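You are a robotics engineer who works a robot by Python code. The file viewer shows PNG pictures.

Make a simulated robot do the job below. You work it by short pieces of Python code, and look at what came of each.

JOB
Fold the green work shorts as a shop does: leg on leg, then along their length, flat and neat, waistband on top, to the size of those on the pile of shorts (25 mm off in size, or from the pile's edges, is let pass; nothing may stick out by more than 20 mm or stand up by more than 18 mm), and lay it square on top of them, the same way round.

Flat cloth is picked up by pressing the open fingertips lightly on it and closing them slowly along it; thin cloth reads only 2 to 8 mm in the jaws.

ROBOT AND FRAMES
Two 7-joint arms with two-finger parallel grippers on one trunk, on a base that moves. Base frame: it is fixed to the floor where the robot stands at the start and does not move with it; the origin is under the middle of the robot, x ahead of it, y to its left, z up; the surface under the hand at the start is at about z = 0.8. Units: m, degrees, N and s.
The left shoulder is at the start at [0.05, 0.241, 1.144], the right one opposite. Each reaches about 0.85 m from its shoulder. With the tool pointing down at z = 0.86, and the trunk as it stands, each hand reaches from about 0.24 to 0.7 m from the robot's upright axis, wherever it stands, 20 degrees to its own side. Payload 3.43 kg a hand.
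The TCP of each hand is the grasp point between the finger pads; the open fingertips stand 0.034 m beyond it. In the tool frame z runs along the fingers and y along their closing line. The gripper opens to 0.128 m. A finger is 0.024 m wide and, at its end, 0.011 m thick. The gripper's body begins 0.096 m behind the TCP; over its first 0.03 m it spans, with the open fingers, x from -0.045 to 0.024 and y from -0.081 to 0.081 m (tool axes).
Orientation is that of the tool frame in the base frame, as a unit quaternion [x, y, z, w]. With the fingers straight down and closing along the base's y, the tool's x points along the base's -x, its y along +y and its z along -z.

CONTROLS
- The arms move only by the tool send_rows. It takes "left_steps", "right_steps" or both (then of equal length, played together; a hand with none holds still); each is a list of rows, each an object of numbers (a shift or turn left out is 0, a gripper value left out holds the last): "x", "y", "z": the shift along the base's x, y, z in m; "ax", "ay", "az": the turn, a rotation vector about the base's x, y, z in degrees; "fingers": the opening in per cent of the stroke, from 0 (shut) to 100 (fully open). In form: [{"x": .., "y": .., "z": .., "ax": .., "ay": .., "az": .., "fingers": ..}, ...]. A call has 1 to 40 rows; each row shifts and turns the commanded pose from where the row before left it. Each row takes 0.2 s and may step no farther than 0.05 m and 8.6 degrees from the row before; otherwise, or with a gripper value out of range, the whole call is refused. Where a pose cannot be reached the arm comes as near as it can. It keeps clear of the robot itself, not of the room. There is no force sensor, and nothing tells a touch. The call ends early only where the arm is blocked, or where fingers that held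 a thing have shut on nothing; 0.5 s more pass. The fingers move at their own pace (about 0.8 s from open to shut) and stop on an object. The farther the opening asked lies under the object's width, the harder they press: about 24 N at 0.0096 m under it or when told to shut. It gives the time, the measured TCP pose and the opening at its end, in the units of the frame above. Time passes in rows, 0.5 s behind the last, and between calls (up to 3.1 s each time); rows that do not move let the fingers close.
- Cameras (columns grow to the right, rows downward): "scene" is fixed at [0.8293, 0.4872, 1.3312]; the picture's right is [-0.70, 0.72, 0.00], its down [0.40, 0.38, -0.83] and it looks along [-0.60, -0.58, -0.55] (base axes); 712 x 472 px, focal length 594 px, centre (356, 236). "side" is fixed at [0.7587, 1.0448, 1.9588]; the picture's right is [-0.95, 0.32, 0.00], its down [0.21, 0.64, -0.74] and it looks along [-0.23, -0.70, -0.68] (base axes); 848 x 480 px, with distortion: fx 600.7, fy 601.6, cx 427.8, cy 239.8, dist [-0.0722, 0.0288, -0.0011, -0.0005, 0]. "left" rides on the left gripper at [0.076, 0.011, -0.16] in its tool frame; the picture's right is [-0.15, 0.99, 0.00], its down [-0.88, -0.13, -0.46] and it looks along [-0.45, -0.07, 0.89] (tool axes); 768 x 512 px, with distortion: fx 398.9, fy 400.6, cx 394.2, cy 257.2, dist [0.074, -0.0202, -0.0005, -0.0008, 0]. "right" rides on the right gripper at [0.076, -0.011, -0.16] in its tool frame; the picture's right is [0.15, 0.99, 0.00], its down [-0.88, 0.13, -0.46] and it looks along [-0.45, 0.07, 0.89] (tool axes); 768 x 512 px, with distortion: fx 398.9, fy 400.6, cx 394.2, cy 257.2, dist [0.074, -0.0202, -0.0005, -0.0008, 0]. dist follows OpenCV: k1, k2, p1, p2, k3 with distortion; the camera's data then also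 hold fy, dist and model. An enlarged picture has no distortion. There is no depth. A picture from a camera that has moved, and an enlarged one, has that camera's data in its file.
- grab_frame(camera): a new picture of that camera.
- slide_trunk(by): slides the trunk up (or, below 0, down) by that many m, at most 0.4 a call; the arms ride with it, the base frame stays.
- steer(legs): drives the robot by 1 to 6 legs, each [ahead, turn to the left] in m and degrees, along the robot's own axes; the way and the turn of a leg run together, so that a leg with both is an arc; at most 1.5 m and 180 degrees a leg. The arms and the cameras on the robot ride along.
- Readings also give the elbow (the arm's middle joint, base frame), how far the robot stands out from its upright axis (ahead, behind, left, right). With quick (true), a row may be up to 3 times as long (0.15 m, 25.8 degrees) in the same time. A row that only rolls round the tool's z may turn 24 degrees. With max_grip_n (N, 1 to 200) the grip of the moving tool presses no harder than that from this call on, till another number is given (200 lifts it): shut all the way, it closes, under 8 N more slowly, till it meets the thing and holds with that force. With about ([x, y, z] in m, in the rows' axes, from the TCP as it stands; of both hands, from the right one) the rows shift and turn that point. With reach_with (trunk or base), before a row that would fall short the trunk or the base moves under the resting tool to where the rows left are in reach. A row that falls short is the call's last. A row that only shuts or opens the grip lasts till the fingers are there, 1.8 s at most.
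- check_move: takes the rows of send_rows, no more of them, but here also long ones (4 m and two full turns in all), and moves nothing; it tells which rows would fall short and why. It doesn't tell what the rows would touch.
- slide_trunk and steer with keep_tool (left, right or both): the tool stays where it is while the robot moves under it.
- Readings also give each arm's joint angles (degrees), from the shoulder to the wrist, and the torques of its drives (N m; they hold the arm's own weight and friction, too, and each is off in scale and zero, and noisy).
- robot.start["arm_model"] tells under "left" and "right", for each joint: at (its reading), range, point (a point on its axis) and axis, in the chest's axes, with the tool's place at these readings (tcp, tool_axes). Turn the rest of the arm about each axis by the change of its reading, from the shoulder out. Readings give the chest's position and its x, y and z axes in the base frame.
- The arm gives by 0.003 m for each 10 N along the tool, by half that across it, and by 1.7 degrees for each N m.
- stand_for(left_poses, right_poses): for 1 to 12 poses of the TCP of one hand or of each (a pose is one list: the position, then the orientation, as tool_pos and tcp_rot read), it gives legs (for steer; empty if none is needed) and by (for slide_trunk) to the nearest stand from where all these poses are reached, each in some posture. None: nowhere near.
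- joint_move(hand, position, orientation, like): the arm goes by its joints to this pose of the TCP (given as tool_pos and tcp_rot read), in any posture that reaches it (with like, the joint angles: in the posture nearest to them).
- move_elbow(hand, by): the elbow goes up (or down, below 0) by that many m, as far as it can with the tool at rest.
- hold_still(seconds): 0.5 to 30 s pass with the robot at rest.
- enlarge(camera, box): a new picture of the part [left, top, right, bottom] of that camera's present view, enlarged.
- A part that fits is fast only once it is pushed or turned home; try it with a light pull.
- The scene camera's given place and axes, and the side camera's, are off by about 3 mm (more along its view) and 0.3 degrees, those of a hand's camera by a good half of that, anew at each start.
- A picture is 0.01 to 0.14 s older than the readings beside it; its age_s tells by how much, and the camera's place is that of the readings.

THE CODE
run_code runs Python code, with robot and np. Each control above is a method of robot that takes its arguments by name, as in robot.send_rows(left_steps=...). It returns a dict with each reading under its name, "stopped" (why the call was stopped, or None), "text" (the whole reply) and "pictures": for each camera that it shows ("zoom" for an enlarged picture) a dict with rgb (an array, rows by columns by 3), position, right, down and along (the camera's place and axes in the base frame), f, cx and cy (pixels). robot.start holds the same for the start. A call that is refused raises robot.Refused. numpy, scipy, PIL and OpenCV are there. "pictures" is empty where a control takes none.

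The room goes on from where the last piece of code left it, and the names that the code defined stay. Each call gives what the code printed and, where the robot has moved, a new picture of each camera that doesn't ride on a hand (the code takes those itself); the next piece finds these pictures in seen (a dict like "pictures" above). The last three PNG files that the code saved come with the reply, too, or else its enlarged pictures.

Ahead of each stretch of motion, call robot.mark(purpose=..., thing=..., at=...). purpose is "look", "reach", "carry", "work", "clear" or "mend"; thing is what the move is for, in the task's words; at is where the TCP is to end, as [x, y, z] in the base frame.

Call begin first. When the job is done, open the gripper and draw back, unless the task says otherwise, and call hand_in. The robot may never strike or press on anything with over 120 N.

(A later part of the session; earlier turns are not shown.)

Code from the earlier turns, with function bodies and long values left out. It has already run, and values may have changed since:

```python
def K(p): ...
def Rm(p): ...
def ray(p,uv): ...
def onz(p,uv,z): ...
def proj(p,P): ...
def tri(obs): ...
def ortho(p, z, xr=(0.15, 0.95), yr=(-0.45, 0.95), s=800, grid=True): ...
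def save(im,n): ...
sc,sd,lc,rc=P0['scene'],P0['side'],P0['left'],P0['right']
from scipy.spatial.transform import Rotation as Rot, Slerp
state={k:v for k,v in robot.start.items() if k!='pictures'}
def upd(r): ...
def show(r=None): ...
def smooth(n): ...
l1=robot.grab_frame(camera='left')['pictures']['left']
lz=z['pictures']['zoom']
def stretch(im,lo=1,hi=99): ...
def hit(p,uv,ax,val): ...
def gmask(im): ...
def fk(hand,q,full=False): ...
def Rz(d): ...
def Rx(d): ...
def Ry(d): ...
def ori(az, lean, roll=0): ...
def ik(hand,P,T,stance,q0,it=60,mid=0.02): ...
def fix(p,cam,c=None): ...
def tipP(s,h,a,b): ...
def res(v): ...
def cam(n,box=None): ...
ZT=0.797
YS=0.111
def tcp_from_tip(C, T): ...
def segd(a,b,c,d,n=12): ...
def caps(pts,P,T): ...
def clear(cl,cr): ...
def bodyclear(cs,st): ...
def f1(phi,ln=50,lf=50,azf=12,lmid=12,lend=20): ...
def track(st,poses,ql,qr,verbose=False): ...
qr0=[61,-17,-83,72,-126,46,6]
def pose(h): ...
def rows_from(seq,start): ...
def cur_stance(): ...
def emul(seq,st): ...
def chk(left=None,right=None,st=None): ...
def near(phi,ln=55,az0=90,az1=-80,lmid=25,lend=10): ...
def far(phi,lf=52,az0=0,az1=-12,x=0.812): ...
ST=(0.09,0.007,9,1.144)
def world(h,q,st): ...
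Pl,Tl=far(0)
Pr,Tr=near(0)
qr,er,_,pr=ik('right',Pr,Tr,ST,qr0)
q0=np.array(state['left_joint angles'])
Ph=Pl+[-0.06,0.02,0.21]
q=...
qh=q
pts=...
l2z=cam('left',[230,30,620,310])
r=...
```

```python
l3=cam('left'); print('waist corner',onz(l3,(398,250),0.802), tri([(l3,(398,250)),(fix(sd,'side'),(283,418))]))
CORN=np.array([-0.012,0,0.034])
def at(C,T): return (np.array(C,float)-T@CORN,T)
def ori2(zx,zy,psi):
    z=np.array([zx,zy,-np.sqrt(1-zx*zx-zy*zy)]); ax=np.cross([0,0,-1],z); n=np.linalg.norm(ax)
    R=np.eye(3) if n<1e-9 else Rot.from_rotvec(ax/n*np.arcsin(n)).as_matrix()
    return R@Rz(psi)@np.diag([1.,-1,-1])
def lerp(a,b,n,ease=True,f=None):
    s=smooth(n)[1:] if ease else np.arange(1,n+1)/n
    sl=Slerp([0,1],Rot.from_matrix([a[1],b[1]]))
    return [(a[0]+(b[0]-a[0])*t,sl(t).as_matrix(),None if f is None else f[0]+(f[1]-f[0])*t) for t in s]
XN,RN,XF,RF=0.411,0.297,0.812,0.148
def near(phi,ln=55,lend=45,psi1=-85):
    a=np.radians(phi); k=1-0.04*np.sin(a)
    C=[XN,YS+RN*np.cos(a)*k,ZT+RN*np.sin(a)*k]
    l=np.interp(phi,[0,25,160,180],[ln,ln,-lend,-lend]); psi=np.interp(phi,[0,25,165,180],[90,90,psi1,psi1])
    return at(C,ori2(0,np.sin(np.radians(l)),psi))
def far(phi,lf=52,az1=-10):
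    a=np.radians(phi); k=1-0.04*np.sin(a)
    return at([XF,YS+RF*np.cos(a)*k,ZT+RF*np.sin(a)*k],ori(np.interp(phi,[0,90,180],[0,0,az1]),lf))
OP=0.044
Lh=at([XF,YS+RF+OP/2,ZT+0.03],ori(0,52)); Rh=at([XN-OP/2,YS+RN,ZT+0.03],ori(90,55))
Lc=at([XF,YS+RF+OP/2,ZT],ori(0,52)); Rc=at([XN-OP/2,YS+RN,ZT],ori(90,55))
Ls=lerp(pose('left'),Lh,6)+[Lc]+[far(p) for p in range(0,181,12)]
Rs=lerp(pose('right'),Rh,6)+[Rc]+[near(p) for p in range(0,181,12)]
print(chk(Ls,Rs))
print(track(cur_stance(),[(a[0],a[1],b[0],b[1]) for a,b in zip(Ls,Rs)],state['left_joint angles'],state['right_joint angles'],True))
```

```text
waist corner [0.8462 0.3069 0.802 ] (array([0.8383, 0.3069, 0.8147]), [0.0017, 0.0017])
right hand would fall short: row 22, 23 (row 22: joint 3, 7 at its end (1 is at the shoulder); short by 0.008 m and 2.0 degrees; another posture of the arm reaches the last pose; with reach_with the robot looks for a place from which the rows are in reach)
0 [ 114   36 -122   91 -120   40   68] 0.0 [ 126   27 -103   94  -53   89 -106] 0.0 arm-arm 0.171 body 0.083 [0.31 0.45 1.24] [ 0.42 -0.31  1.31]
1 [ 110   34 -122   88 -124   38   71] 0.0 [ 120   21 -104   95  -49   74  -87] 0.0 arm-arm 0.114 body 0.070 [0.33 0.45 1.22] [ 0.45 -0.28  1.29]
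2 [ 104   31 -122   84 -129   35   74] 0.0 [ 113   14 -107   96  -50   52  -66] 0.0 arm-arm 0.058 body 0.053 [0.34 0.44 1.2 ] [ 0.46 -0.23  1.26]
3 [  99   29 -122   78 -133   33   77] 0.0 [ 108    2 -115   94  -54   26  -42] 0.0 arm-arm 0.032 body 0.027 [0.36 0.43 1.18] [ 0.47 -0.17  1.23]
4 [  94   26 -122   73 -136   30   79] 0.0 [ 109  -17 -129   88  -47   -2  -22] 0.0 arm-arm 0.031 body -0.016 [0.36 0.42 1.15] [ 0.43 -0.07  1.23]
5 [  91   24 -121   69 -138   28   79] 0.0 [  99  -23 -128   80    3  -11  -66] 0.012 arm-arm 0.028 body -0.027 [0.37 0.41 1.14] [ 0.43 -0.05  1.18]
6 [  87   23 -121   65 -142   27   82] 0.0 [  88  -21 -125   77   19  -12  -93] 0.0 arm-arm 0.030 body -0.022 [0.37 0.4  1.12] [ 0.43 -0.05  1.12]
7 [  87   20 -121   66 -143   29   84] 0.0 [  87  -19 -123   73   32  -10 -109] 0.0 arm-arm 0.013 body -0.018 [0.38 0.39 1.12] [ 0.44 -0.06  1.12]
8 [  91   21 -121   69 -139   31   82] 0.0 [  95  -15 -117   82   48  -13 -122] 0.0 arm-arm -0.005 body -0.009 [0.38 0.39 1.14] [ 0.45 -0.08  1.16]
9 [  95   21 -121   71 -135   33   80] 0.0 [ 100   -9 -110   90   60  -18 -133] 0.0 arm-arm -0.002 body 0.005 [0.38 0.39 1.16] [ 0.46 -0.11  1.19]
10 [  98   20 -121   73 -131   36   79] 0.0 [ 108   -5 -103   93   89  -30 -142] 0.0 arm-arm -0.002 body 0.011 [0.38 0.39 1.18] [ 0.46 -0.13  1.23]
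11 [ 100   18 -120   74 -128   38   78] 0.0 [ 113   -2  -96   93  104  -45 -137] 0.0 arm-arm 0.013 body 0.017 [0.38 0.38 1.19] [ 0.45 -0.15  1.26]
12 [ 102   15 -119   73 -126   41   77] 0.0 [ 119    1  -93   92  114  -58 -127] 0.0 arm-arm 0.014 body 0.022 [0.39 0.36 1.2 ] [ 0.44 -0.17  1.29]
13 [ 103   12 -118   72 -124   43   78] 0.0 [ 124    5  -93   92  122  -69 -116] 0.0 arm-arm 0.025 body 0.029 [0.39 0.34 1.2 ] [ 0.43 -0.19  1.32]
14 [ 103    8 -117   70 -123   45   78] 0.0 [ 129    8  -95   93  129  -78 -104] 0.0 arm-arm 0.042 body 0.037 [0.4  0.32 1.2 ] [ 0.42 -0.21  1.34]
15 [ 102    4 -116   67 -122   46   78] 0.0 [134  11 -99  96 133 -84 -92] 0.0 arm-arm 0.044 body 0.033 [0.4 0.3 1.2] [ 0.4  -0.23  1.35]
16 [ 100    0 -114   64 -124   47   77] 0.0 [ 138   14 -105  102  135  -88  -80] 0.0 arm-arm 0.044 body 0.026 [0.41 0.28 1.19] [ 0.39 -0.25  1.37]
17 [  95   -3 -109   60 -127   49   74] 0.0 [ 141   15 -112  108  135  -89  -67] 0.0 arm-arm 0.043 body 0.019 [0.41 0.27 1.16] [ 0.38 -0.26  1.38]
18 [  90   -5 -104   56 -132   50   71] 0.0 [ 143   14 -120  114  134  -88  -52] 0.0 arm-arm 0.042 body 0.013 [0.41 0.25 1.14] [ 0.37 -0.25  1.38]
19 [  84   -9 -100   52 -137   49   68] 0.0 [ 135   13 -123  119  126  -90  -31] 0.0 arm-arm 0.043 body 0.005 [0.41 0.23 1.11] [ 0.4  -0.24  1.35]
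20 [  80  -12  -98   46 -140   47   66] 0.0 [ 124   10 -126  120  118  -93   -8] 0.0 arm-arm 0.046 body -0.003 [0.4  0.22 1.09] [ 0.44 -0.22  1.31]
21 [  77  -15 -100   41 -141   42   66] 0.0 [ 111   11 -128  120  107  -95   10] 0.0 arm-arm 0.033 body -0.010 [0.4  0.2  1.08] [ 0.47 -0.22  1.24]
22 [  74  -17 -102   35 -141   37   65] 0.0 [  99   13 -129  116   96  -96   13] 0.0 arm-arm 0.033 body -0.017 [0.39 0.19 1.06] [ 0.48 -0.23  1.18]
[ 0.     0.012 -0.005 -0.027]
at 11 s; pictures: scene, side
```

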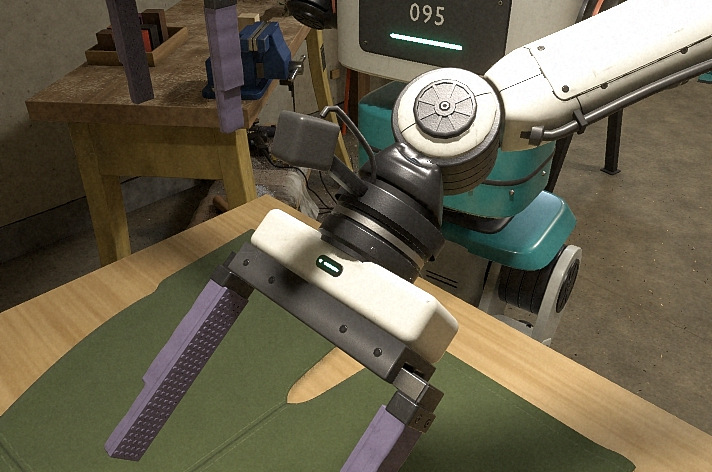

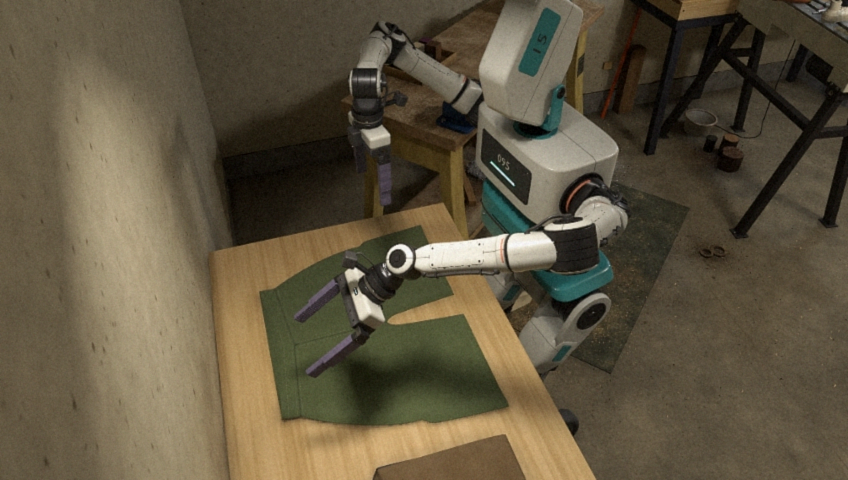

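```python
def arc(phi):
    a=np.radians(phi); c,s=np.cos(a),np.sin(a); p=1.25 if phi<90 else 1.6
    r=(abs(c)**p+abs(s)**p)**(-1/p); return r*c, r*s*0.98
def near(phi,ln=55,lend=42,psi1=-82):
    u,w=arc(phi); C=[XN,YS+RN*u,ZT+RN*w]
    l=np.interp(phi,[0,25,160,180],[ln,ln,-lend,-lend]); psi=np.interp(phi,[0,25,165,180],[90,90,psi1,psi1])
    return at(C,ori2(0,np.sin(np.radians(l)),psi))
def far(phi,lf=52,az1=-10):
    u,w=arc(phi); return at([XF,YS+RF*u,ZT+RF*w],ori(np.interp(phi,[0,90,180],[0,0,az1]),lf))
Rj=at([XN-OP/2+0.02,YS+RN-0.10,ZT+0.13],ori(90,50))
for q0 in ([61,-17,-83,72,-126,46,6],[70,-17,-92,72,-119,38,13]):
    q,e,a,pts=ik('right',*Rc,cur_stance(),q0,mid=0); print(np.round(q),pts[3])
    for s in lerp(Rc,Rj,6): q,e,a,pts=ik('right',s[0],s[1],cur_stance(),q,mid=0)
    print('hover',np.round(q),pts[3]); qj=q
    Ls=lerp(pose('left'),Lh,3)+[Lc]+[far(p) for p in range(0,181,15)]
    Rs=lerp(Rj,Rh,3)+[Rc]+[near(p) for p in range(0,181,15)]
    print(track(cur_stance(),[(a[0],a[1],b[0],b[1]) for a,b in zip(Ls,Rs)],state['left_joint angles'],qj,True))
q0=np.array(state['right_joint angles'])
Pq,Tq,pq=world('left',state['left_joint angles'],cur_stance())
for s in np.linspace(0,1,6):
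    P,T,pts=world('right',q0+(qj-q0)*s,cur_stance()); print(round(s,1),P,round(clear(caps(pts,P,T),caps(pq,Pq,Tq)),3))
```

```text
[  53.  -11.  -87.   77. -135.   37.    9.] [ 0.4011 -0.1067  0.9663]
hover [  67.    3.  -76.  104. -122.   58.   16.] [ 0.4594 -0.1763  1.0289]
0 [ 110   34 -122   88 -124   38   71] 0.0 [  65    0  -80   98 -126   53   16] 0.0 arm-arm 0.059 body 0.020 [0.33 0.45 1.22] [ 0.45 -0.16  1.02]
1 [  99   29 -122   78 -133   33   77] 0.0 [  63   -6  -86   88 -131   44   16] 0.0 arm-arm 0.042 body 0.004 [0.36 0.43 1.18] [ 0.44 -0.13  1.  ]
2 [  91   24 -122   69 -138   28   79] 0.0 [  60  -11  -89   80 -133   37   15] 0.0 arm-arm 0.029 body -0.008 [0.37 0.41 1.14] [ 0.42 -0.11  0.99]
3 [  87   23 -121   65 -142   27   82] 0.0 [  57  -11  -91   77 -134   34   13] 0.0 arm-arm 0.031 body -0.009 [0.37 0.4  1.12] [ 0.41 -0.11  0.98]
4 [  87   20 -121   66 -143   29   84] 0.0 [  59  -11  -91   73 -128   32    8] 0.0 arm-arm 0.013 body -0.008 [0.38 0.39 1.12] [ 0.42 -0.11  0.99]
5 [  92   20 -121   69 -139   33   83] 0.0 [  65   -3  -87   90 -128   40   16] 0.0 arm-arm 0.007 body 0.013 [0.38 0.39 1.14] [ 0.45 -0.14  1.02]
6 [  95   18 -120   71 -135   36   81] 0.0 [  70    2  -81  100 -122   52   23] 0.0 arm-arm 0.014 body 0.027 [0.38 0.38 1.16] [ 0.46 -0.17  1.04]
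7 [  97   16 -120   72 -132   38   81] 0.0 [  78    2  -73  102 -110   69   41] 0.0 arm-arm 0.015 body 0.028 [0.39 0.37 1.17] [ 0.47 -0.17  1.08]
8 [  99   13 -119   72 -129   41   80] 0.0 [ 86   1 -68 100 -98  84  58] 0.0 arm-arm 0.032 body 0.028 [0.39 0.35 1.18] [ 0.48 -0.16  1.13]
9 [ 101   10 -117   71 -126   44   79] 0.0 [100   4 -70  96 -82  90  76] 0.0 arm-arm 0.036 body 0.034 [0.4  0.34 1.19] [ 0.48 -0.18  1.21]
10 [ 102    6 -116   69 -123   46   78] 0.0 [119  11 -82  95 -61  91  88] 0.0 arm-arm 0.051 body 0.038 [0.4  0.31 1.2 ] [ 0.45 -0.22  1.3 ]
11 [ 100    1 -114   65 -124   47   77] 0.0 [129  16 -95 102 -52  91 101] 0.0 arm-arm 0.048 body 0.028 [0.41 0.29 1.19] [ 0.42 -0.25  1.33]
12 [  95   -2 -110   61 -128   48   75] 0.0 [ 134   18 -107  110  -50   90  116] 0.0 arm-arm 0.043 body 0.020 [0.41 0.27 1.16] [ 0.4  -0.27  1.35]
13 [  88   -6 -105   56 -133   49   72] 0.0 [ 135   16 -117  116  -52   89  135] 0.0 arm-arm 0.040 body 0.012 [0.41 0.25 1.13] [ 0.4  -0.26  1.35]
14 [  82   -9 -100   50 -139   47   68] 0.0 [ 134    8 -128  120  -55   83  155] 0.0 arm-arm 0.046 body 0.003 [0.41 0.23 1.1 ] [ 0.41 -0.22  1.35]
15 [  78  -13 -100   43 -141   43   67] 0.0 [ 133   -8 -144  121  -53   68  172] 0.0 arm-arm 0.040 body -0.007 [0.4  0.21 1.08] [ 0.4  -0.14  1.34]
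16 [  74  -17 -102   35 -141   37   65] 0.0 [ 124  -14 -147  119  -59   57  172] 0.044 arm-arm 0.035 body -0.017 [0.39 0.19 1.06] [ 0.42 -0.1   1.3 ]
[ 0.     0.044  0.007 -0.017]
[  62.  -12.  -96.   77. -133.   30.   20.] [ 0.4234 -0.1021  1.0031]
hover [  79.    5.  -86.  104. -118.   48.   23.] [ 0.4775 -0.183   1.087 ]
0 [ 110   34 -122   88 -124   38   71] 0.0 [  75    0  -89   98 -123   44   24] 0.0 arm-arm 0.059 body 0.024 [0.33 0.45 1.22] [ 0.47 -0.16  1.07]
1 [  99   29 -122   78 -133   33   77] 0.0 [  69   -6  -92   88 -129   39   22] 0.0 arm-arm 0.042 body 0.007 [0.36 0.43 1.18] [ 0.45 -0.13  1.03]
2 [  91   24 -122   69 -138   28   79] 0.0 [  63  -11  -92   80 -132   35   19] 0.0 arm-arm 0.029 body -0.007 [0.37 0.41 1.14] [ 0.43 -0.1   1.01]
3 [  87   23 -121   65 -142   27   82] 0.0 [  59  -11  -92   77 -133   33   16] 0.0 arm-arm 0.031 body -0.009 [0.37 0.4  1.12] [ 0.42 -0.1   0.99]
4 [  87   20 -121   66 -143   29   84] 0.0 [  60  -11  -92   73 -127   31    9] 0.0 arm-arm 0.013 body -0.008 [0.38 0.39 1.12] [ 0.42 -0.11  0.99]
5 [  92   20 -121   69 -139   33   83] 0.0 [  66   -3  -88   90 -128   40   17] 0.0 arm-arm 0.007 body 0.013 [0.38 0.39 1.14] [ 0.45 -0.14  1.02]
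6 [  95   18 -120   71 -135   36   81] 0.0 [  71    2  -82  100 -121   51   24] 0.0 arm-arm 0.014 body 0.027 [0.38 0.38 1.16] [ 0.47 -0.17  1.05]
7 [  97   16 -120   72 -132   38   81] 0.0 [  78    2  -74  102 -110   69   41] 0.0 arm-arm 0.015 body 0.028 [0.39 0.37 1.17] [ 0.47 -0.17  1.09]
8 [  99   13 -119   72 -129   41   80] 0.0 [ 87   1 -68 100 -98  83  59] 0.0 arm-arm 0.032 body 0.028 [0.39 0.35 1.18] [ 0.48 -0.16  1.13]
9 [ 101   10 -117   71 -126   44   79] 0.0 [100   4 -70  96 -82  90  76] 0.0 arm-arm 0.036 body 0.034 [0.4  0.34 1.19] [ 0.48 -0.18  1.21]
10 [ 102    6 -116   69 -123   46   78] 0.0 [119  11 -82  95 -61  91  88] 0.0 arm-arm 0.051 body 0.038 [0.4  0.31 1.2 ] [ 0.45 -0.22  1.3 ]
11 [ 100    1 -114   65 -124   47   77] 0.0 [129  16 -95 102 -52  91 101] 0.0 arm-arm 0.048 body 0.028 [0.41 0.29 1.19] [ 0.42 -0.25  1.33]
12 [  95   -2 -110   61 -128   48   75] 0.0 [ 134   18 -107  110  -50   90  116] 0.0 arm-arm 0.043 body 0.020 [0.41 0.27 1.16] [ 0.4  -0.27  1.35]
13 [  88   -6 -105   56 -133   49   72] 0.0 [ 135   16 -117  116  -52   89  135] 0.0 arm-arm 0.040 body 0.012 [0.41 0.25 1.13] [ 0.4  -0.26  1.35]
14 [  82   -9 -100   50 -139   47   68] 0.0 [ 134    8 -128  120  -55   83  155] 0.0 arm-arm 0.046 body 0.003 [0.41 0.23 1.1 ] [ 0.41 -0.22  1.35]
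15 [  78  -13 -100   43 -141   43   67] 0.0 [ 133   -8 -144  121  -53   68  172] 0.0 arm-arm 0.040 body -0.007 [0.4  0.21 1.08] [ 0.4  -0.14  1.34]
16 [  74  -17 -102   35 -141   37   65] 0.0 [ 124  -14 -147  119  -59   57  172] 0.044 arm-arm 0.035 body -0.017 [0.39 0.19 1.06] [ 0.42 -0.1   1.3 ]
[ 0.     0.044  0.007 -0.017]
0.0 [ 0.5242 -0.0589  1.1256] 0.21
0.2 [0.548  0.0016 1.0652] 0.142
0.4 [0.5489 0.0715 1.0112] 0.086
0.6 [0.5241 0.1477 0.9704] 0.056
0.8 [0.4751 0.2233 0.9506] 0.068
1.0 [0.409  0.2897 0.958 ] 0.071
at 11 s; pictures: none, as the robot has not moved
```

```python
q,e,a,pts=ik('right',*Rc,cur_stance(),[72,-12,-106,77,46,-23,-145],mid=0); print(np.round(q),pts[3])
for s in lerp(Rc,Rj,6): q,e,a,pts=ik('right',s[0],s[1],cur_stance(),q,mid=0)
print('hover',np.round(q),pts[3]); qj=q
print(track(cur_stance(),[(a[0],a[1],b[0],b[1]) for a,b in zip(Ls,Rs)],state['left_joint angles'],qj,True))
for s in np.linspace(0,1,9):
    P,T,pts=world('right',q0+(qj-q0)*s,cur_stance()); print(round(s,2),P,round(clear(caps(pts,P,T),caps(pq,Pq,Tq)),3))
```

```text
[  72.  -13. -106.   77.   46.  -23. -145.] [ 0.4377 -0.091   1.0452]
hover [  94.    4. -100.  104.   66.  -34. -147.] [ 0.4817 -0.1783  1.161 ]
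0 [ 110   34 -122   88 -124   38   71] 0.0 [  87   -1 -100   98   59  -33 -146] 0.0 arm-arm 0.059 body 0.024 [0.33 0.45 1.22] [ 0.48 -0.15  1.13]
1 [  99   29 -122   78 -133   33   77] 0.0 [  77   -7 -100   88   52  -32 -148] 0.0 arm-arm 0.042 body 0.007 [0.36 0.43 1.18] [ 0.46 -0.12  1.07]
2 [  91   24 -122   69 -138   28   79] 0.0 [  73  -12 -102   80   49  -28 -149] 0.0 arm-arm 0.029 body -0.006 [0.37 0.41 1.14] [ 0.44 -0.1   1.05]
3 [  87   23 -121   65 -142   27   82] 0.0 [  69  -13 -104   77   47  -25 -149] 0.0 arm-arm 0.031 body -0.009 [0.37 0.4  1.12] [ 0.44 -0.09  1.03]
4 [  87   20 -121   66 -143   29   84] 0.0 [  74  -14 -108   73   53  -19 -150] 0.0 arm-arm 0.013 body -0.009 [0.38 0.39 1.12] [ 0.44 -0.09  1.06]
5 [  92   20 -121   69 -139   33   83] 0.0 [  80   -4 -101   90   54  -28 -148] 0.0 arm-arm 0.007 body 0.014 [0.38 0.39 1.14] [ 0.47 -0.14  1.09]
6 [  95   18 -120   71 -135   36   81] 0.0 [  88    2  -97  100   64  -36 -144] 0.0 arm-arm 0.014 body 0.030 [0.38 0.38 1.16] [ 0.48 -0.17  1.13]
7 [  97   16 -120   72 -132   38   81] 0.0 [  96    4  -89  102   82  -51 -134] 0.0 arm-arm 0.015 body 0.035 [0.39 0.37 1.17] [ 0.48 -0.18  1.18]
8 [  99   13 -119   72 -129   41   80] 0.0 [ 103    5  -84  100   96  -66 -121] 0.0 arm-arm 0.032 body 0.036 [0.39 0.35 1.18] [ 0.47 -0.19  1.22]
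9 [ 101   10 -117   71 -126   44   79] 0.0 [ 111    7  -81   96  108  -80 -107] 0.0 arm-arm 0.036 body 0.037 [0.4  0.34 1.19] [ 0.46 -0.2   1.26]
10 [ 102    6 -116   69 -123   46   78] 0.0 [120  11 -83  95 120 -90 -93] 0.0 arm-arm 0.051 body 0.038 [0.4  0.31 1.2 ] [ 0.44 -0.22  1.3 ]
11 [ 100    1 -114   65 -124   47   77] 0.0 [129  16 -95 102 128 -91 -79] 0.0 arm-arm 0.048 body 0.028 [0.41 0.29 1.19] [ 0.42 -0.25  1.33]
12 [  95   -2 -110   61 -128   48   75] 0.0 [ 134   18 -107  110  130  -90  -64] 0.0 arm-arm 0.043 body 0.020 [0.41 0.27 1.16] [ 0.4  -0.27  1.35]
13 [  88   -6 -105   56 -133   49   72] 0.0 [ 135   16 -117  116  128  -89  -45] 0.0 arm-arm 0.040 body 0.012 [0.41 0.25 1.13] [ 0.4  -0.26  1.35]
14 [  82   -9 -100   50 -139   47   68] 0.0 [ 128   12 -123  120  120  -90  -21] 0.0 arm-arm 0.046 body 0.003 [0.41 0.23 1.1 ] [ 0.43 -0.23  1.32]
15 [  78  -13 -100   43 -141   43   67] 0.0 [ 114   12 -126  121  109  -93    5] 0.0 arm-arm 0.040 body -0.007 [0.4  0.21 1.08] [ 0.46 -0.23  1.26]
16 [  74  -17 -102   35 -141   37   65] 0.0 [  99   16 -128  119   94  -95    9] 0.0 arm-arm 0.039 body -0.017 [0.39 0.19 1.06] [ 0.48 -0.25  1.18]
[ 0.     0.     0.007 -0.017]
0.0 [ 0.5242 -0.0589  1.1256] 0.21
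0.12 [0.4673 0.0366 1.1075] 0.156
0.25 [0.4151 0.1195 1.1195] 0.12
0.38 [0.3867 0.1886 1.147 ] 0.091
0.5 [0.3883 0.2442 1.1678] 0.049
0.62 [0.411  0.286  1.1613] 0.011
0.75 [0.435  0.3109 1.1178] 0.012
0.88 [0.4388 0.3138 1.0435] 0.048
1.0 [0.409  0.2897 0.958 ] 0.071
at 11 s; pictures: none, as the robot has not moved
```

```python
qc=ik('right',*Rc,cur_stance(),[72,-12,-106,77,46,-23,-145],mid=0)[0]
cands=[]
for off,l in (([0.03,-0.16,0.13],55),([0.03,-0.2,0.13],60),([0.05,-0.2,0.15],65),([0.05,-0.14,0.10],60)):
    Rj=at(np.array([XN-OP/2,YS+RN,ZT])+off,ori(90,l)); q=qc
    for s in lerp(Rc,Rj,8): q,e,a,pts=ik('right',s[0],s[1],cur_stance(),q,mid=0)
    out=[]
    for s in np.linspace(0,1,9):
        P,T,pts=world('right',q0+(q-q0)*s,cur_stance()); out.append((P.round(2).tolist(),round(clear(caps(pts,P,T),caps(pq,Pq,Tq)),3)))
    print(off,np.round(q),min(o[1] for o in out),[o[0] for o in out]); cands.append((Rj,q))
```

```text
[0.03, -0.16, 0.13] [  91.   18. -101.  116.   58.  -29. -145.] 0.052 [[0.52, -0.06, 1.13], [0.47, 0.02, 1.1], [0.42, 0.1, 1.11], [0.39, 0.15, 1.13], [0.39, 0.2, 1.15], [0.41, 0.23, 1.14], [0.43, 0.25, 1.11], [0.44, 0.25, 1.04], [0.42, 0.23, 0.96]]
[0.03, -0.2, 0.13] [  87.   29. -102.  123.   49.  -24. -144.] 0.083 [[0.52, -0.06, 1.13], [0.47, 0.01, 1.1], [0.42, 0.08, 1.1], [0.39, 0.13, 1.11], [0.39, 0.17, 1.13], [0.4, 0.2, 1.12], [0.43, 0.21, 1.09], [0.44, 0.21, 1.03], [0.42, 0.18, 0.95]]
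[0.05, -0.2, 0.15] [  88.   31. -103.  121.   50.  -17. -145.] 0.078 [[0.52, -0.06, 1.13], [0.47, 0.01, 1.1], [0.42, 0.07, 1.1], [0.39, 0.12, 1.11], [0.39, 0.16, 1.13], [0.41, 0.19, 1.13], [0.43, 0.2, 1.1], [0.45, 0.2, 1.05], [0.44, 0.18, 0.97]]
[0.05, -0.14, 0.1] [  84.   17. -103.  109.   49.  -21. -145.] 0.062 [[0.52, -0.06, 1.13], [0.48, 0.02, 1.1], [0.43, 0.09, 1.09], [0.4, 0.15, 1.1], [0.4, 0.2, 1.12], [0.42, 0.23, 1.11], [0.44, 0.26, 1.07], [0.46, 0.26, 1.01], [0.44, 0.24, 0.92]]
at 11 s; pictures: none, as the robot has not moved
```

```python
Rj,qj=cands[1]
fl=lambda v:[float(a) for a in v]
robot.mark(purpose='reach',thing='green work shorts, hem and waistband of the left leg',at=fl(Rc[0]))
try:
    r=upd(robot.joint_move(hand='right',position=fl(Rj[0]),orientation=fl(Rot.from_matrix(Rj[1]).as_quat()),like=fl(qj))); show(r)
    r1=cam('right'); save(r1['rgb'],'r.png')
    Ls=lerp(pose('left'),Lh,6)+[Lc]+[far(p) for p in range(0,181,12)]
    Rs=lerp(pose('right'),Rh,6)+[Rc]+[near(p) for p in range(0,181,12)]
    print(chk(Ls,Rs))
except robot.Refused as e: print('refused',e)
```

```text
stopped None
time 13.9
left_tool_pos [0.7332, 0.2912, 1.0377]
left_tcp_rot [0.899, -0.001, 0.438, 0.0]
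left_gripper_width 0.128
left_joint angles [124.1, 32.1, -133.2, 92.7, -113.9, 33.9, 71.4]
left_elbow [0.306, 0.439, 1.285]
right_tool_pos [0.4187, 0.1844, 0.9544]
right_tcp_rot [0.612, 0.611, 0.355, -0.354]
right_gripper_width 0.128
right_joint angles [88.5, 28.4, -103.6, 123.1, 46.8, -23.1, -140.6]
right_elbow [0.473, -0.31, 1.133]
robot x, y, heading [0.0863, 0.0091, 8.9]
chest position [0.0883, 0.0066, 1.1449]
stands out [0.73, 0.28, 0.47, 0.43]
every row is in reach
at 14 s; pictures: scene, side, r.png
```

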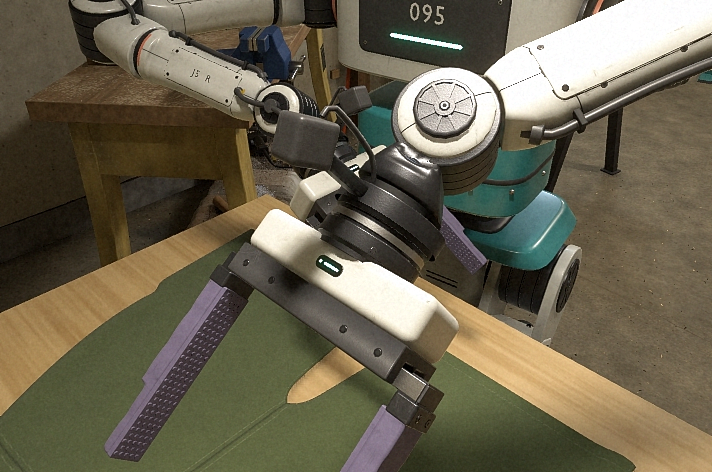

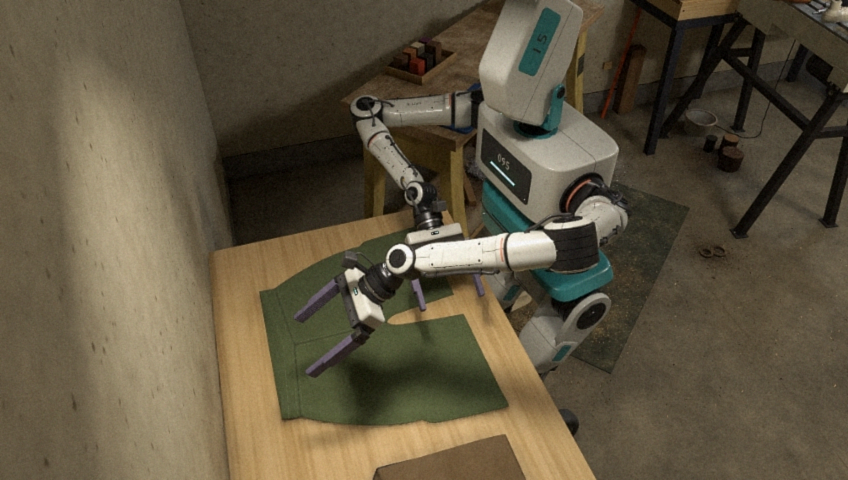

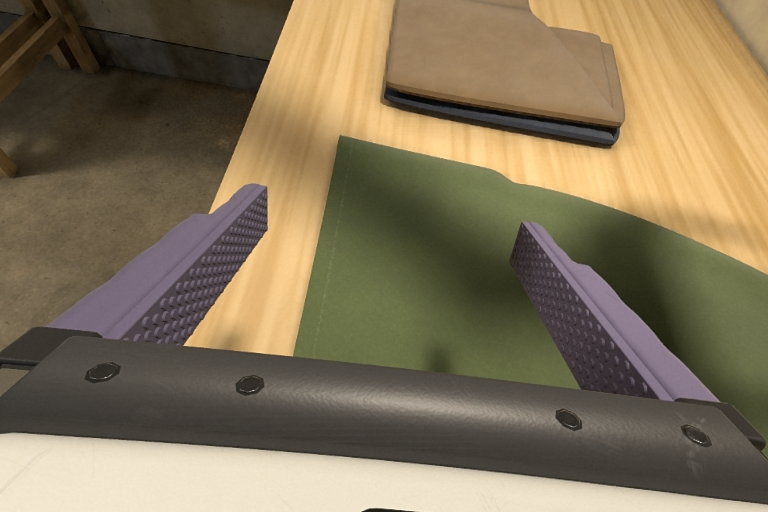

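```python
rz=cam('right',[360,0,650,170]); save(rz['rgb'],'z1.png')
print('hem corner',onz(r1,(340,135),0.800),tri([(r1,(340,135)),(fix(l1,'left'),(321,79)),(fix(lc,'left'),(606,129))]))
def go(left=None,right=None,check=True,**kw):
    a={}
    for h,s in (('left',left),('right',right)):
        if s is not None: a[h+'_steps']=rows_from(s,CMD[h])
    if check:
        t=robot.check_move(**a)['text']
        if 'every row is in reach' not in t: print('NOT SENT:',t); return None
    r=upd(robot.send_rows(**a,**kw))
    for h,s in (('left',left),('right',right)):
        if s is not None:
            CMD[h]=(np.array(s[-1][0]),s[-1][1]); P,T=pose(h)
            print(h,'err mm',np.round((P-CMD[h][0])*1000,1),'deg',np.round(np.degrees(Rot.from_matrix(T@CMD[h][1].T).as_rotvec()),2),'tip',(P+T@CORN).round(4),'w',state[h+'_gripper_width'],'q',state[h+'_joint angles'],'tau',state[h+'_joint torques'])
    if r['stopped']: print('STOPPED',r['stopped'])
    print('t',state['time'])
    return r
CMD={h:pose(h) for h in ('left','right')}
Lh=at([XF,YS+RF+OP/2,ZT+0.02],ori(0,52)); Rh=at([XN-OP/2,YS+RN,ZT+0.02],ori(90,55))
r=go(lerp(CMD['left'],Lh,10,f=(0.128,OP)),lerp(CMD['right'],Rh,10,f=(0.128,OP)))
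l4=cam('left'); r4=cam('right'); save(l4['rgb'],'l.png'); save(r4['rgb'],'r.png')
```

```text
hem corner [0.3641 0.4343 0.8   ] (array([0.3623, 0.4276, 0.8044]), [0.0028, 0.0019, 0.0012])
left err mm [-0.1  0.6 -0.1] deg [ 0.15 -0.21 -0.05] tip [0.812  0.2817 0.817 ] w 0.0437 q [90.3, 23.7, -121.7, 68.0, -139.9, 28.1, 80.9] tau [15.54, 0.24, 5.72, -0.68, -0.35, -0.15, 0.13]
right err mm [ 0.6  0.7 -0.2] deg [-0.35  0.14  0.26] tip [0.3894 0.4085 0.8166] w 0.044 q [77.1, -14.0, -107.5, 78.5, 49.1, -23.1, -142.4] tau [10.67, -1.21, 7.54, 0.06, -0.18, 0.65, 0.09]
t 16.3
at 16 s; pictures: scene, side, z1.png, l.png, r.png
```

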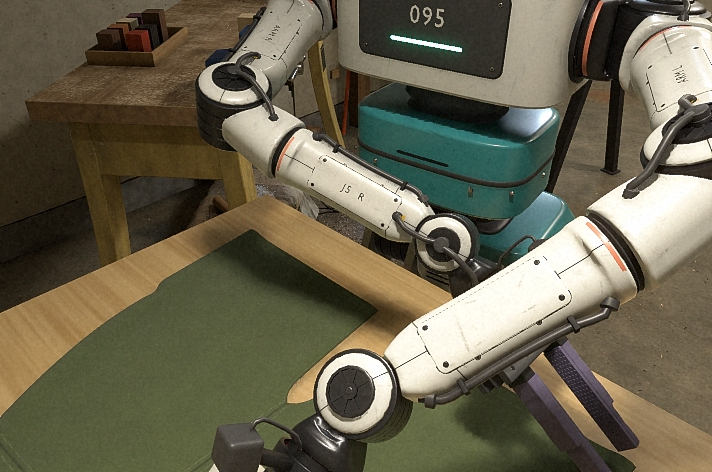

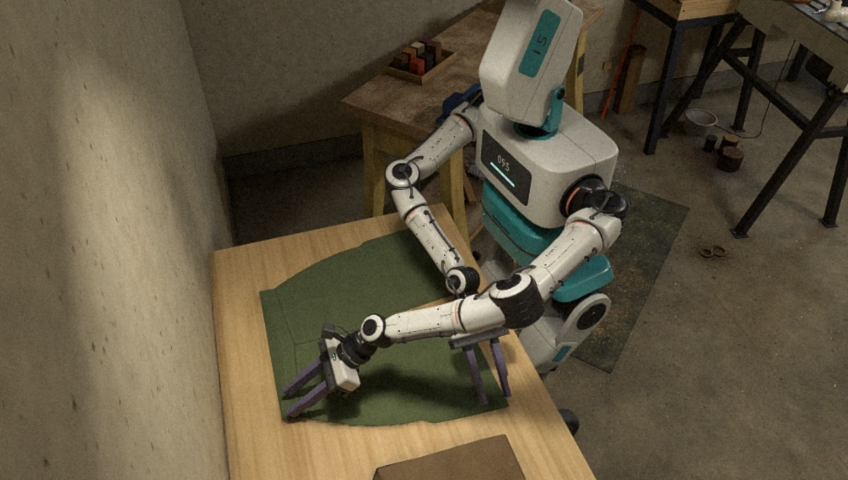

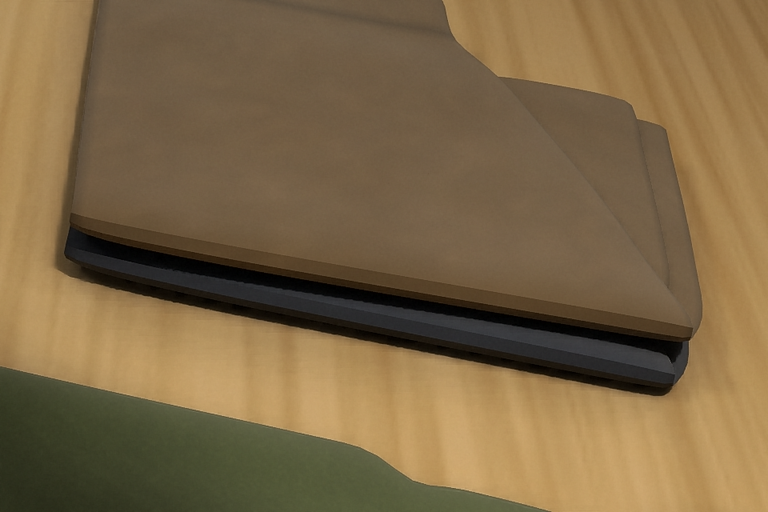

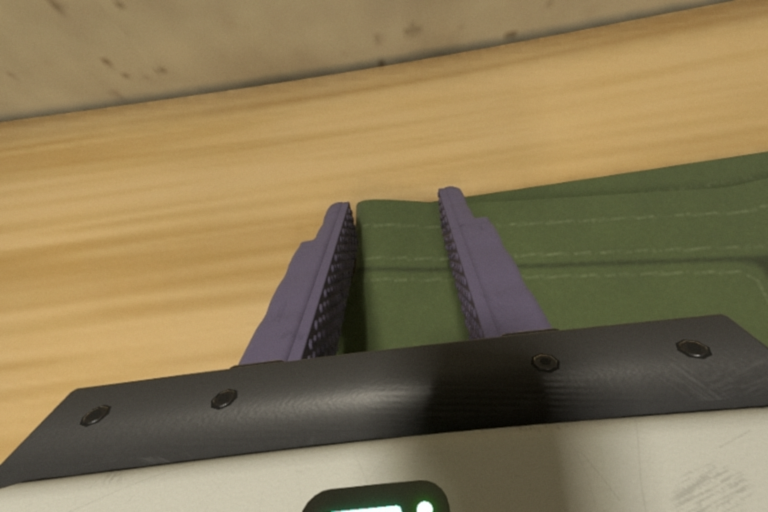

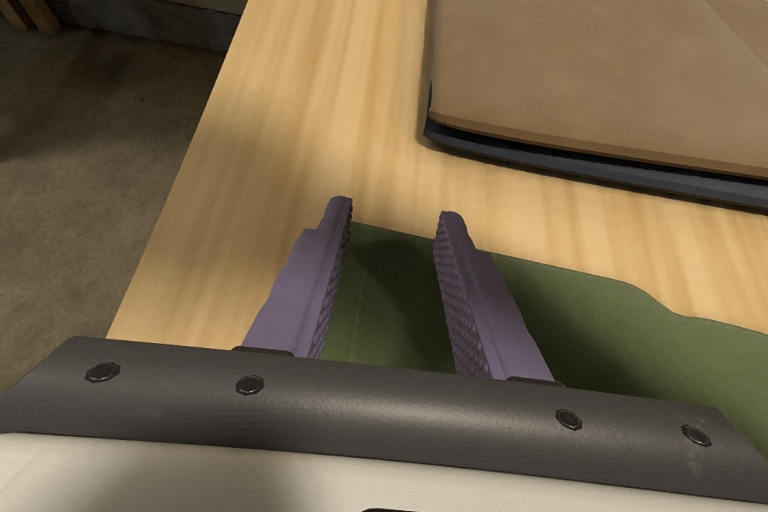

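```python
print('waist corner',tri([(l3,(398,250)),(l4,(357,202))]),[onz(l4,(357,202),z) for z in (0.8,0.805)],[onz(l3,(398,250),z) for z in (0.8,0.805)])
print('band notch',[onz(l4,(364,270),z) for z in (0.8,0.805)])
print('pocket',[onz(r4,(628,281),z) for z in (0.8,0.805)],[onz(r1,(497,170),z) for z in (0.8,0.805)])
print('side edge',[onz(r4,(400,231),z) for z in (0.8,0.805)])
l1f=fix(l1,'left'); lzf=fix(lz,'left')
print('pile near fold corner',tri([(rz,(72,213)),(r4,(428,109)),(l2z,(217,135)),(lzf,(141,110))]))
print('pile far fold corner',tri([(rz,(692,328)),(l2z,(225,507)),(lzf,(182,477))]))
print('pile hem top',tri([(rz,(633,104)),(lzf,(437,460))]),'hem low',tri([(rz,(666,128)),(lzf,(417,479))]))
print('pile waist notch',tri([(rz,(455,40)),(l2z,(535,421))]))
save(cam('left',[300,150,520,300])['rgb'],'l.png'); save(cam('right',[290,160,510,310])['rgb'],'r.png')
save(cam('side',[255,360,355,430])['rgb'],'z1.png')
```

```text
waist corner (array([0.8404, 0.3059, 0.8143]), [0.0003, 0.0003]) [array([0.8502, 0.3081, 0.8   ]), array([0.8468, 0.3073, 0.805 ])] [array([0.8472, 0.307 , 0.8   ]), array([0.8447, 0.3067, 0.805 ])]
band notch [array([0.8046, 0.3063, 0.8   ]), array([0.8024, 0.3055, 0.805 ])]
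pocket [array([0.5341, 0.4156, 0.8   ]), array([0.5303, 0.4128, 0.805 ])] [array([0.5393, 0.4163, 0.8   ]), array([0.5372, 0.4108, 0.805 ])]
side edge [array([0.397 , 0.4288, 0.8   ]), array([0.3965, 0.4257, 0.805 ])]
pile near fold corner (array([0.4044, 0.4993, 0.8284]), [0.0028, 0.0006, 0.0008, 0.0024])
pile far fold corner (array([0.6762, 0.4897, 0.8258]), [0.0036, 0.002, 0.0017])
pile hem top (array([0.6956, 0.687 , 0.82  ]), [0.0037, 0.0037]) hem low (array([0.7128, 0.6727, 0.8178]), [0.0033, 0.0033])
pile waist notch (array([0.6002, 0.7195, 0.8224]), [0.0026, 0.0026])
at 16 s; pictures: l.png, r.png, z1.png
```

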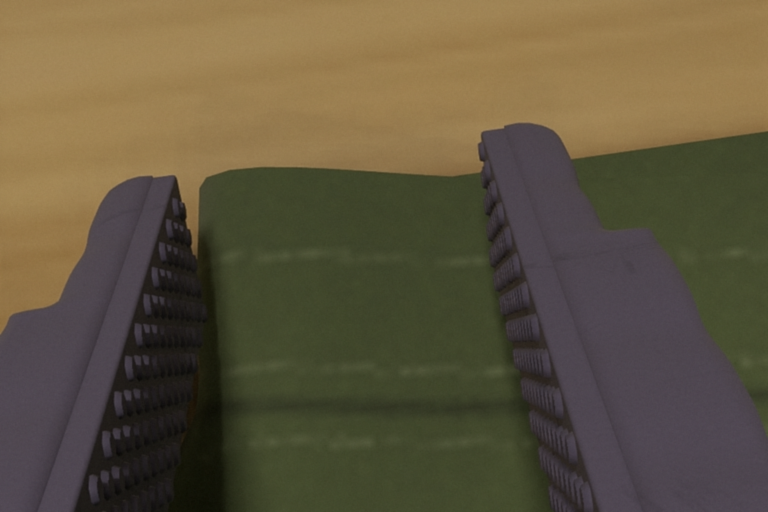

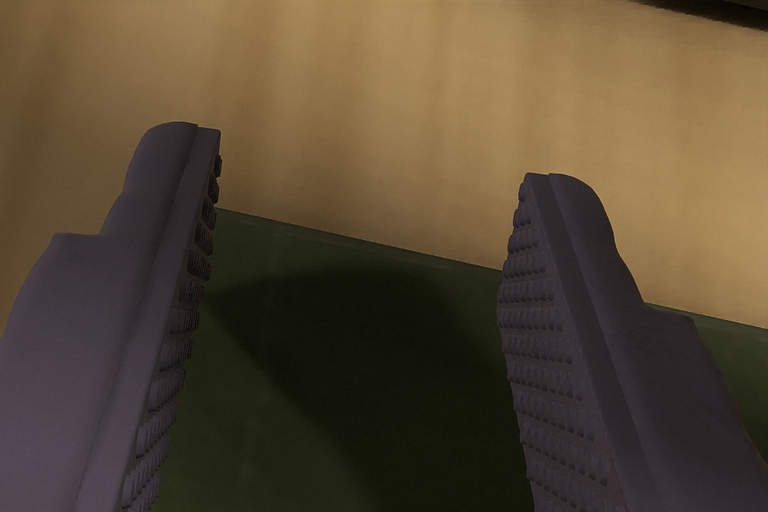

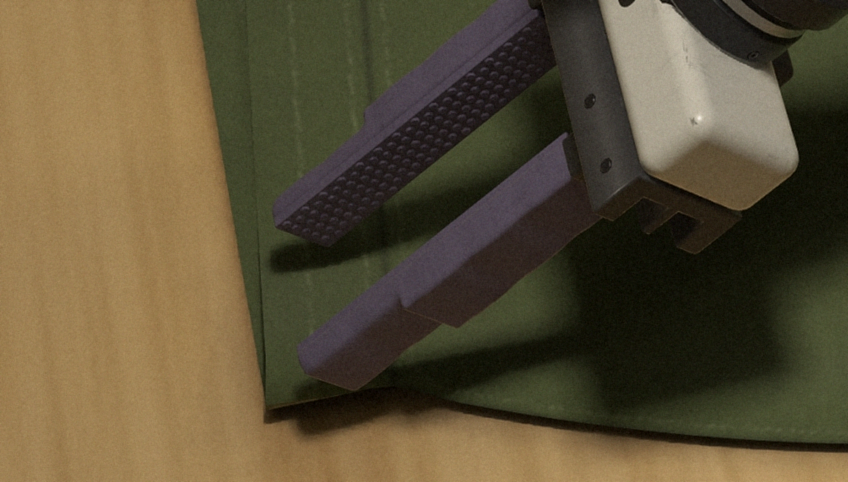

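```python
XF=0.816
def Lp(z,op=OP): return at([XF,YS+RF+op/2,z],ori(0,52))
def Rp(z,op=OP): return at([XN-op/2,YS+RN,z],ori(90,55))
r=go(lerp(CMD['left'],Lp(0.799),3),lerp(CMD['right'],Rp(0.799),3))
save(cam('left',[300,150,520,300])['rgb'],'l.png'); save(cam('right',[290,160,510,310])['rgb'],'r.png')
save(cam('side',[255,360,355,430])['rgb'],'z1.png')
```

```text
left err mm [-0.2 -0.6  3.1] deg [ 0.   -0.46 -0.  ] tip [0.816  0.2804 0.8023] w 0.0437 q [87.5, 22.4, -120.7, 64.7, -141.6, 26.8, 81.3] tau [12.73, -0.41, 4.17, -0.17, -0.04, -0.27, 0.04]
right err mm [0.8 0.4 3.4] deg [-0.02  0.03  0.11] tip [0.3897 0.4084 0.8024] w 0.044 q [74.8, -14.1, -108.3, 76.9, 46.8, -21.8, -142.2] tau [8.03, -1.78, 4.31, -0.27, 0.15, 0.06, -0.01]
t 17.4
at 17 s; pictures: scene, side, l.png, r.png, z1.png
```

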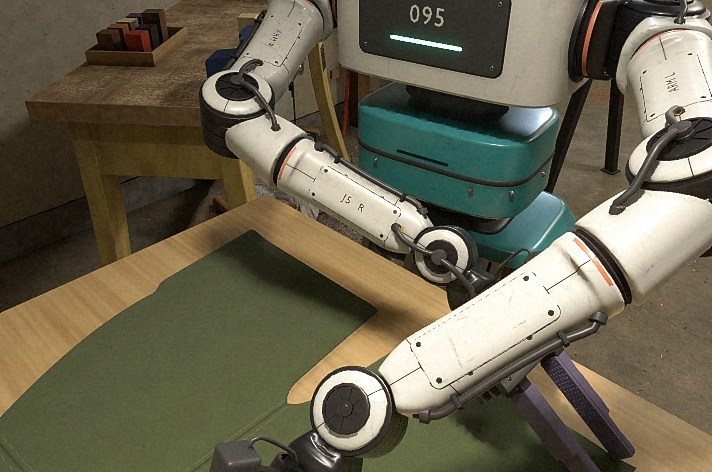

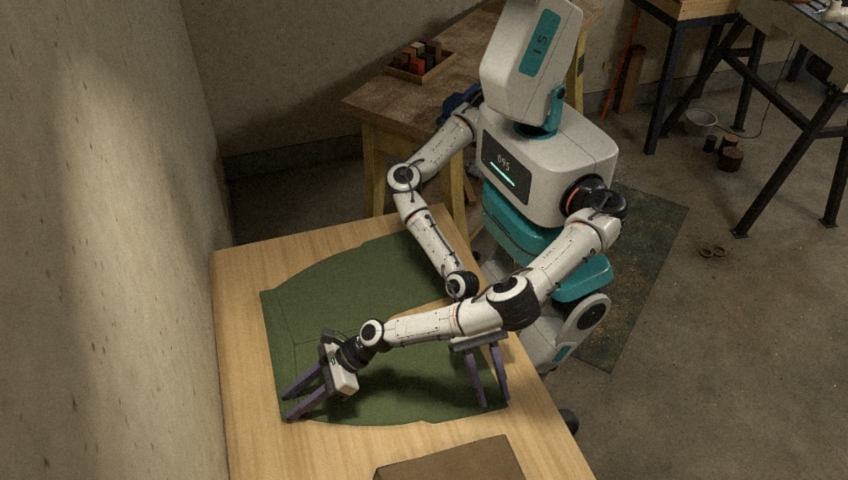

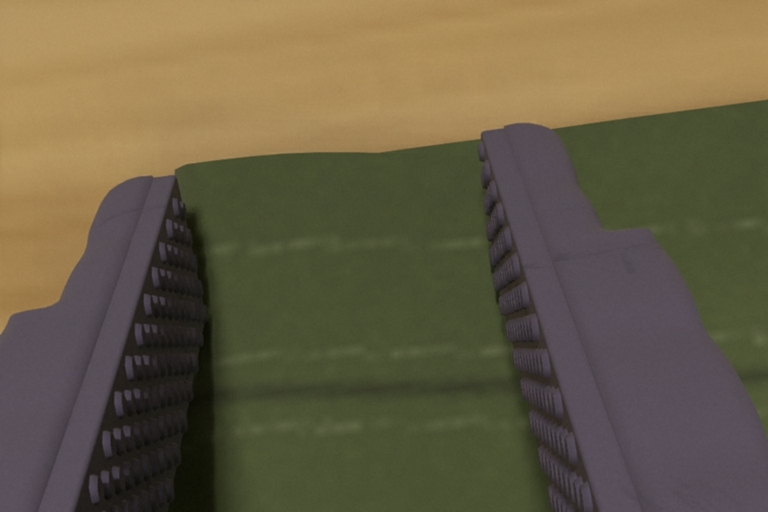

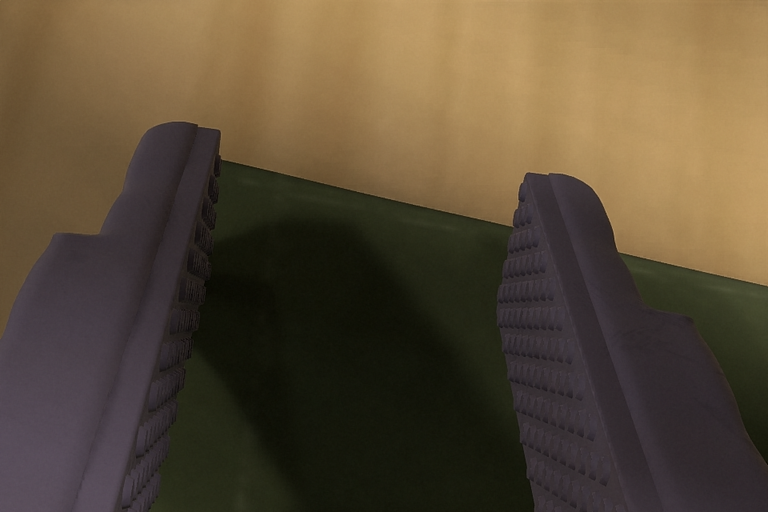

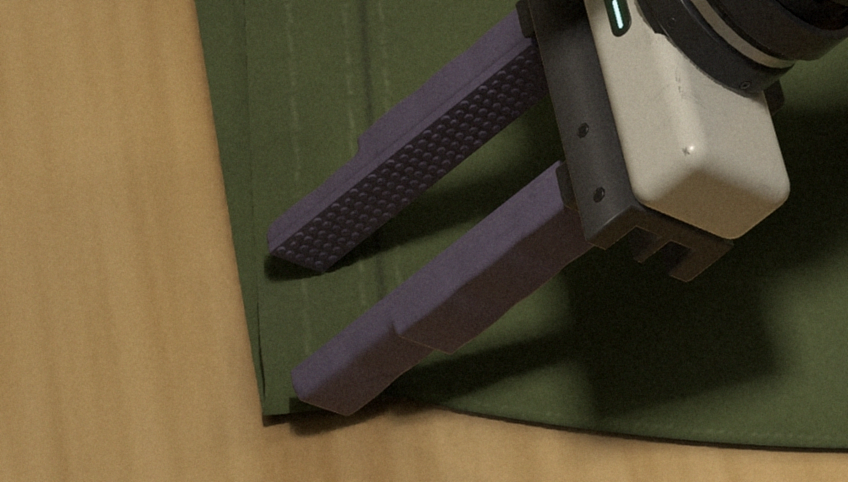

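```python
ZT=0.800
ops=np.linspace(OP,0.016,8)[1:]
robot.mark(purpose='reach',thing='green work shorts: pinch hem corner and waistband end',at=fl(Rp(0.799,0.004)[0]))
r=go([Lp(0.799,o)+(o,) for o in ops],[Rp(0.799,o)+(o,) for o in ops])
def look3(sb=[255,360,355,430]):
    save(cam('left',[260,110,560,320])['rgb'],'l.png'); save(cam('right',[250,120,550,330])['rgb'],'r.png'); save(cam('side',sb)['rgb'],'z1.png')
look3()
```

```text
left err mm [0.  1.1 3.1] deg [ 0.   -0.72  0.26] tip [0.8164 0.2682 0.8024] w 0.0165 q [87.8, 20.9, -121.4, 65.0, -142.7, 28.0, 84.0] tau [11.97, -1.71, 4.18, 0.15, 0.12, -0.39, 0.14]
right err mm [-1.1  0.5  3.3] deg [ 0.31 -0.    0.  ] tip [0.4019 0.4086 0.8024] w 0.014 q [76.1, -14.1, -109.5, 75.3, 49.4, -19.3, -143.4] tau [11.06, -0.87, 4.66, -1.22, 0.04, -0.28, 0.01]
t 19.1
at 19 s; pictures: scene, side, l.png, r.png, z1.png
```

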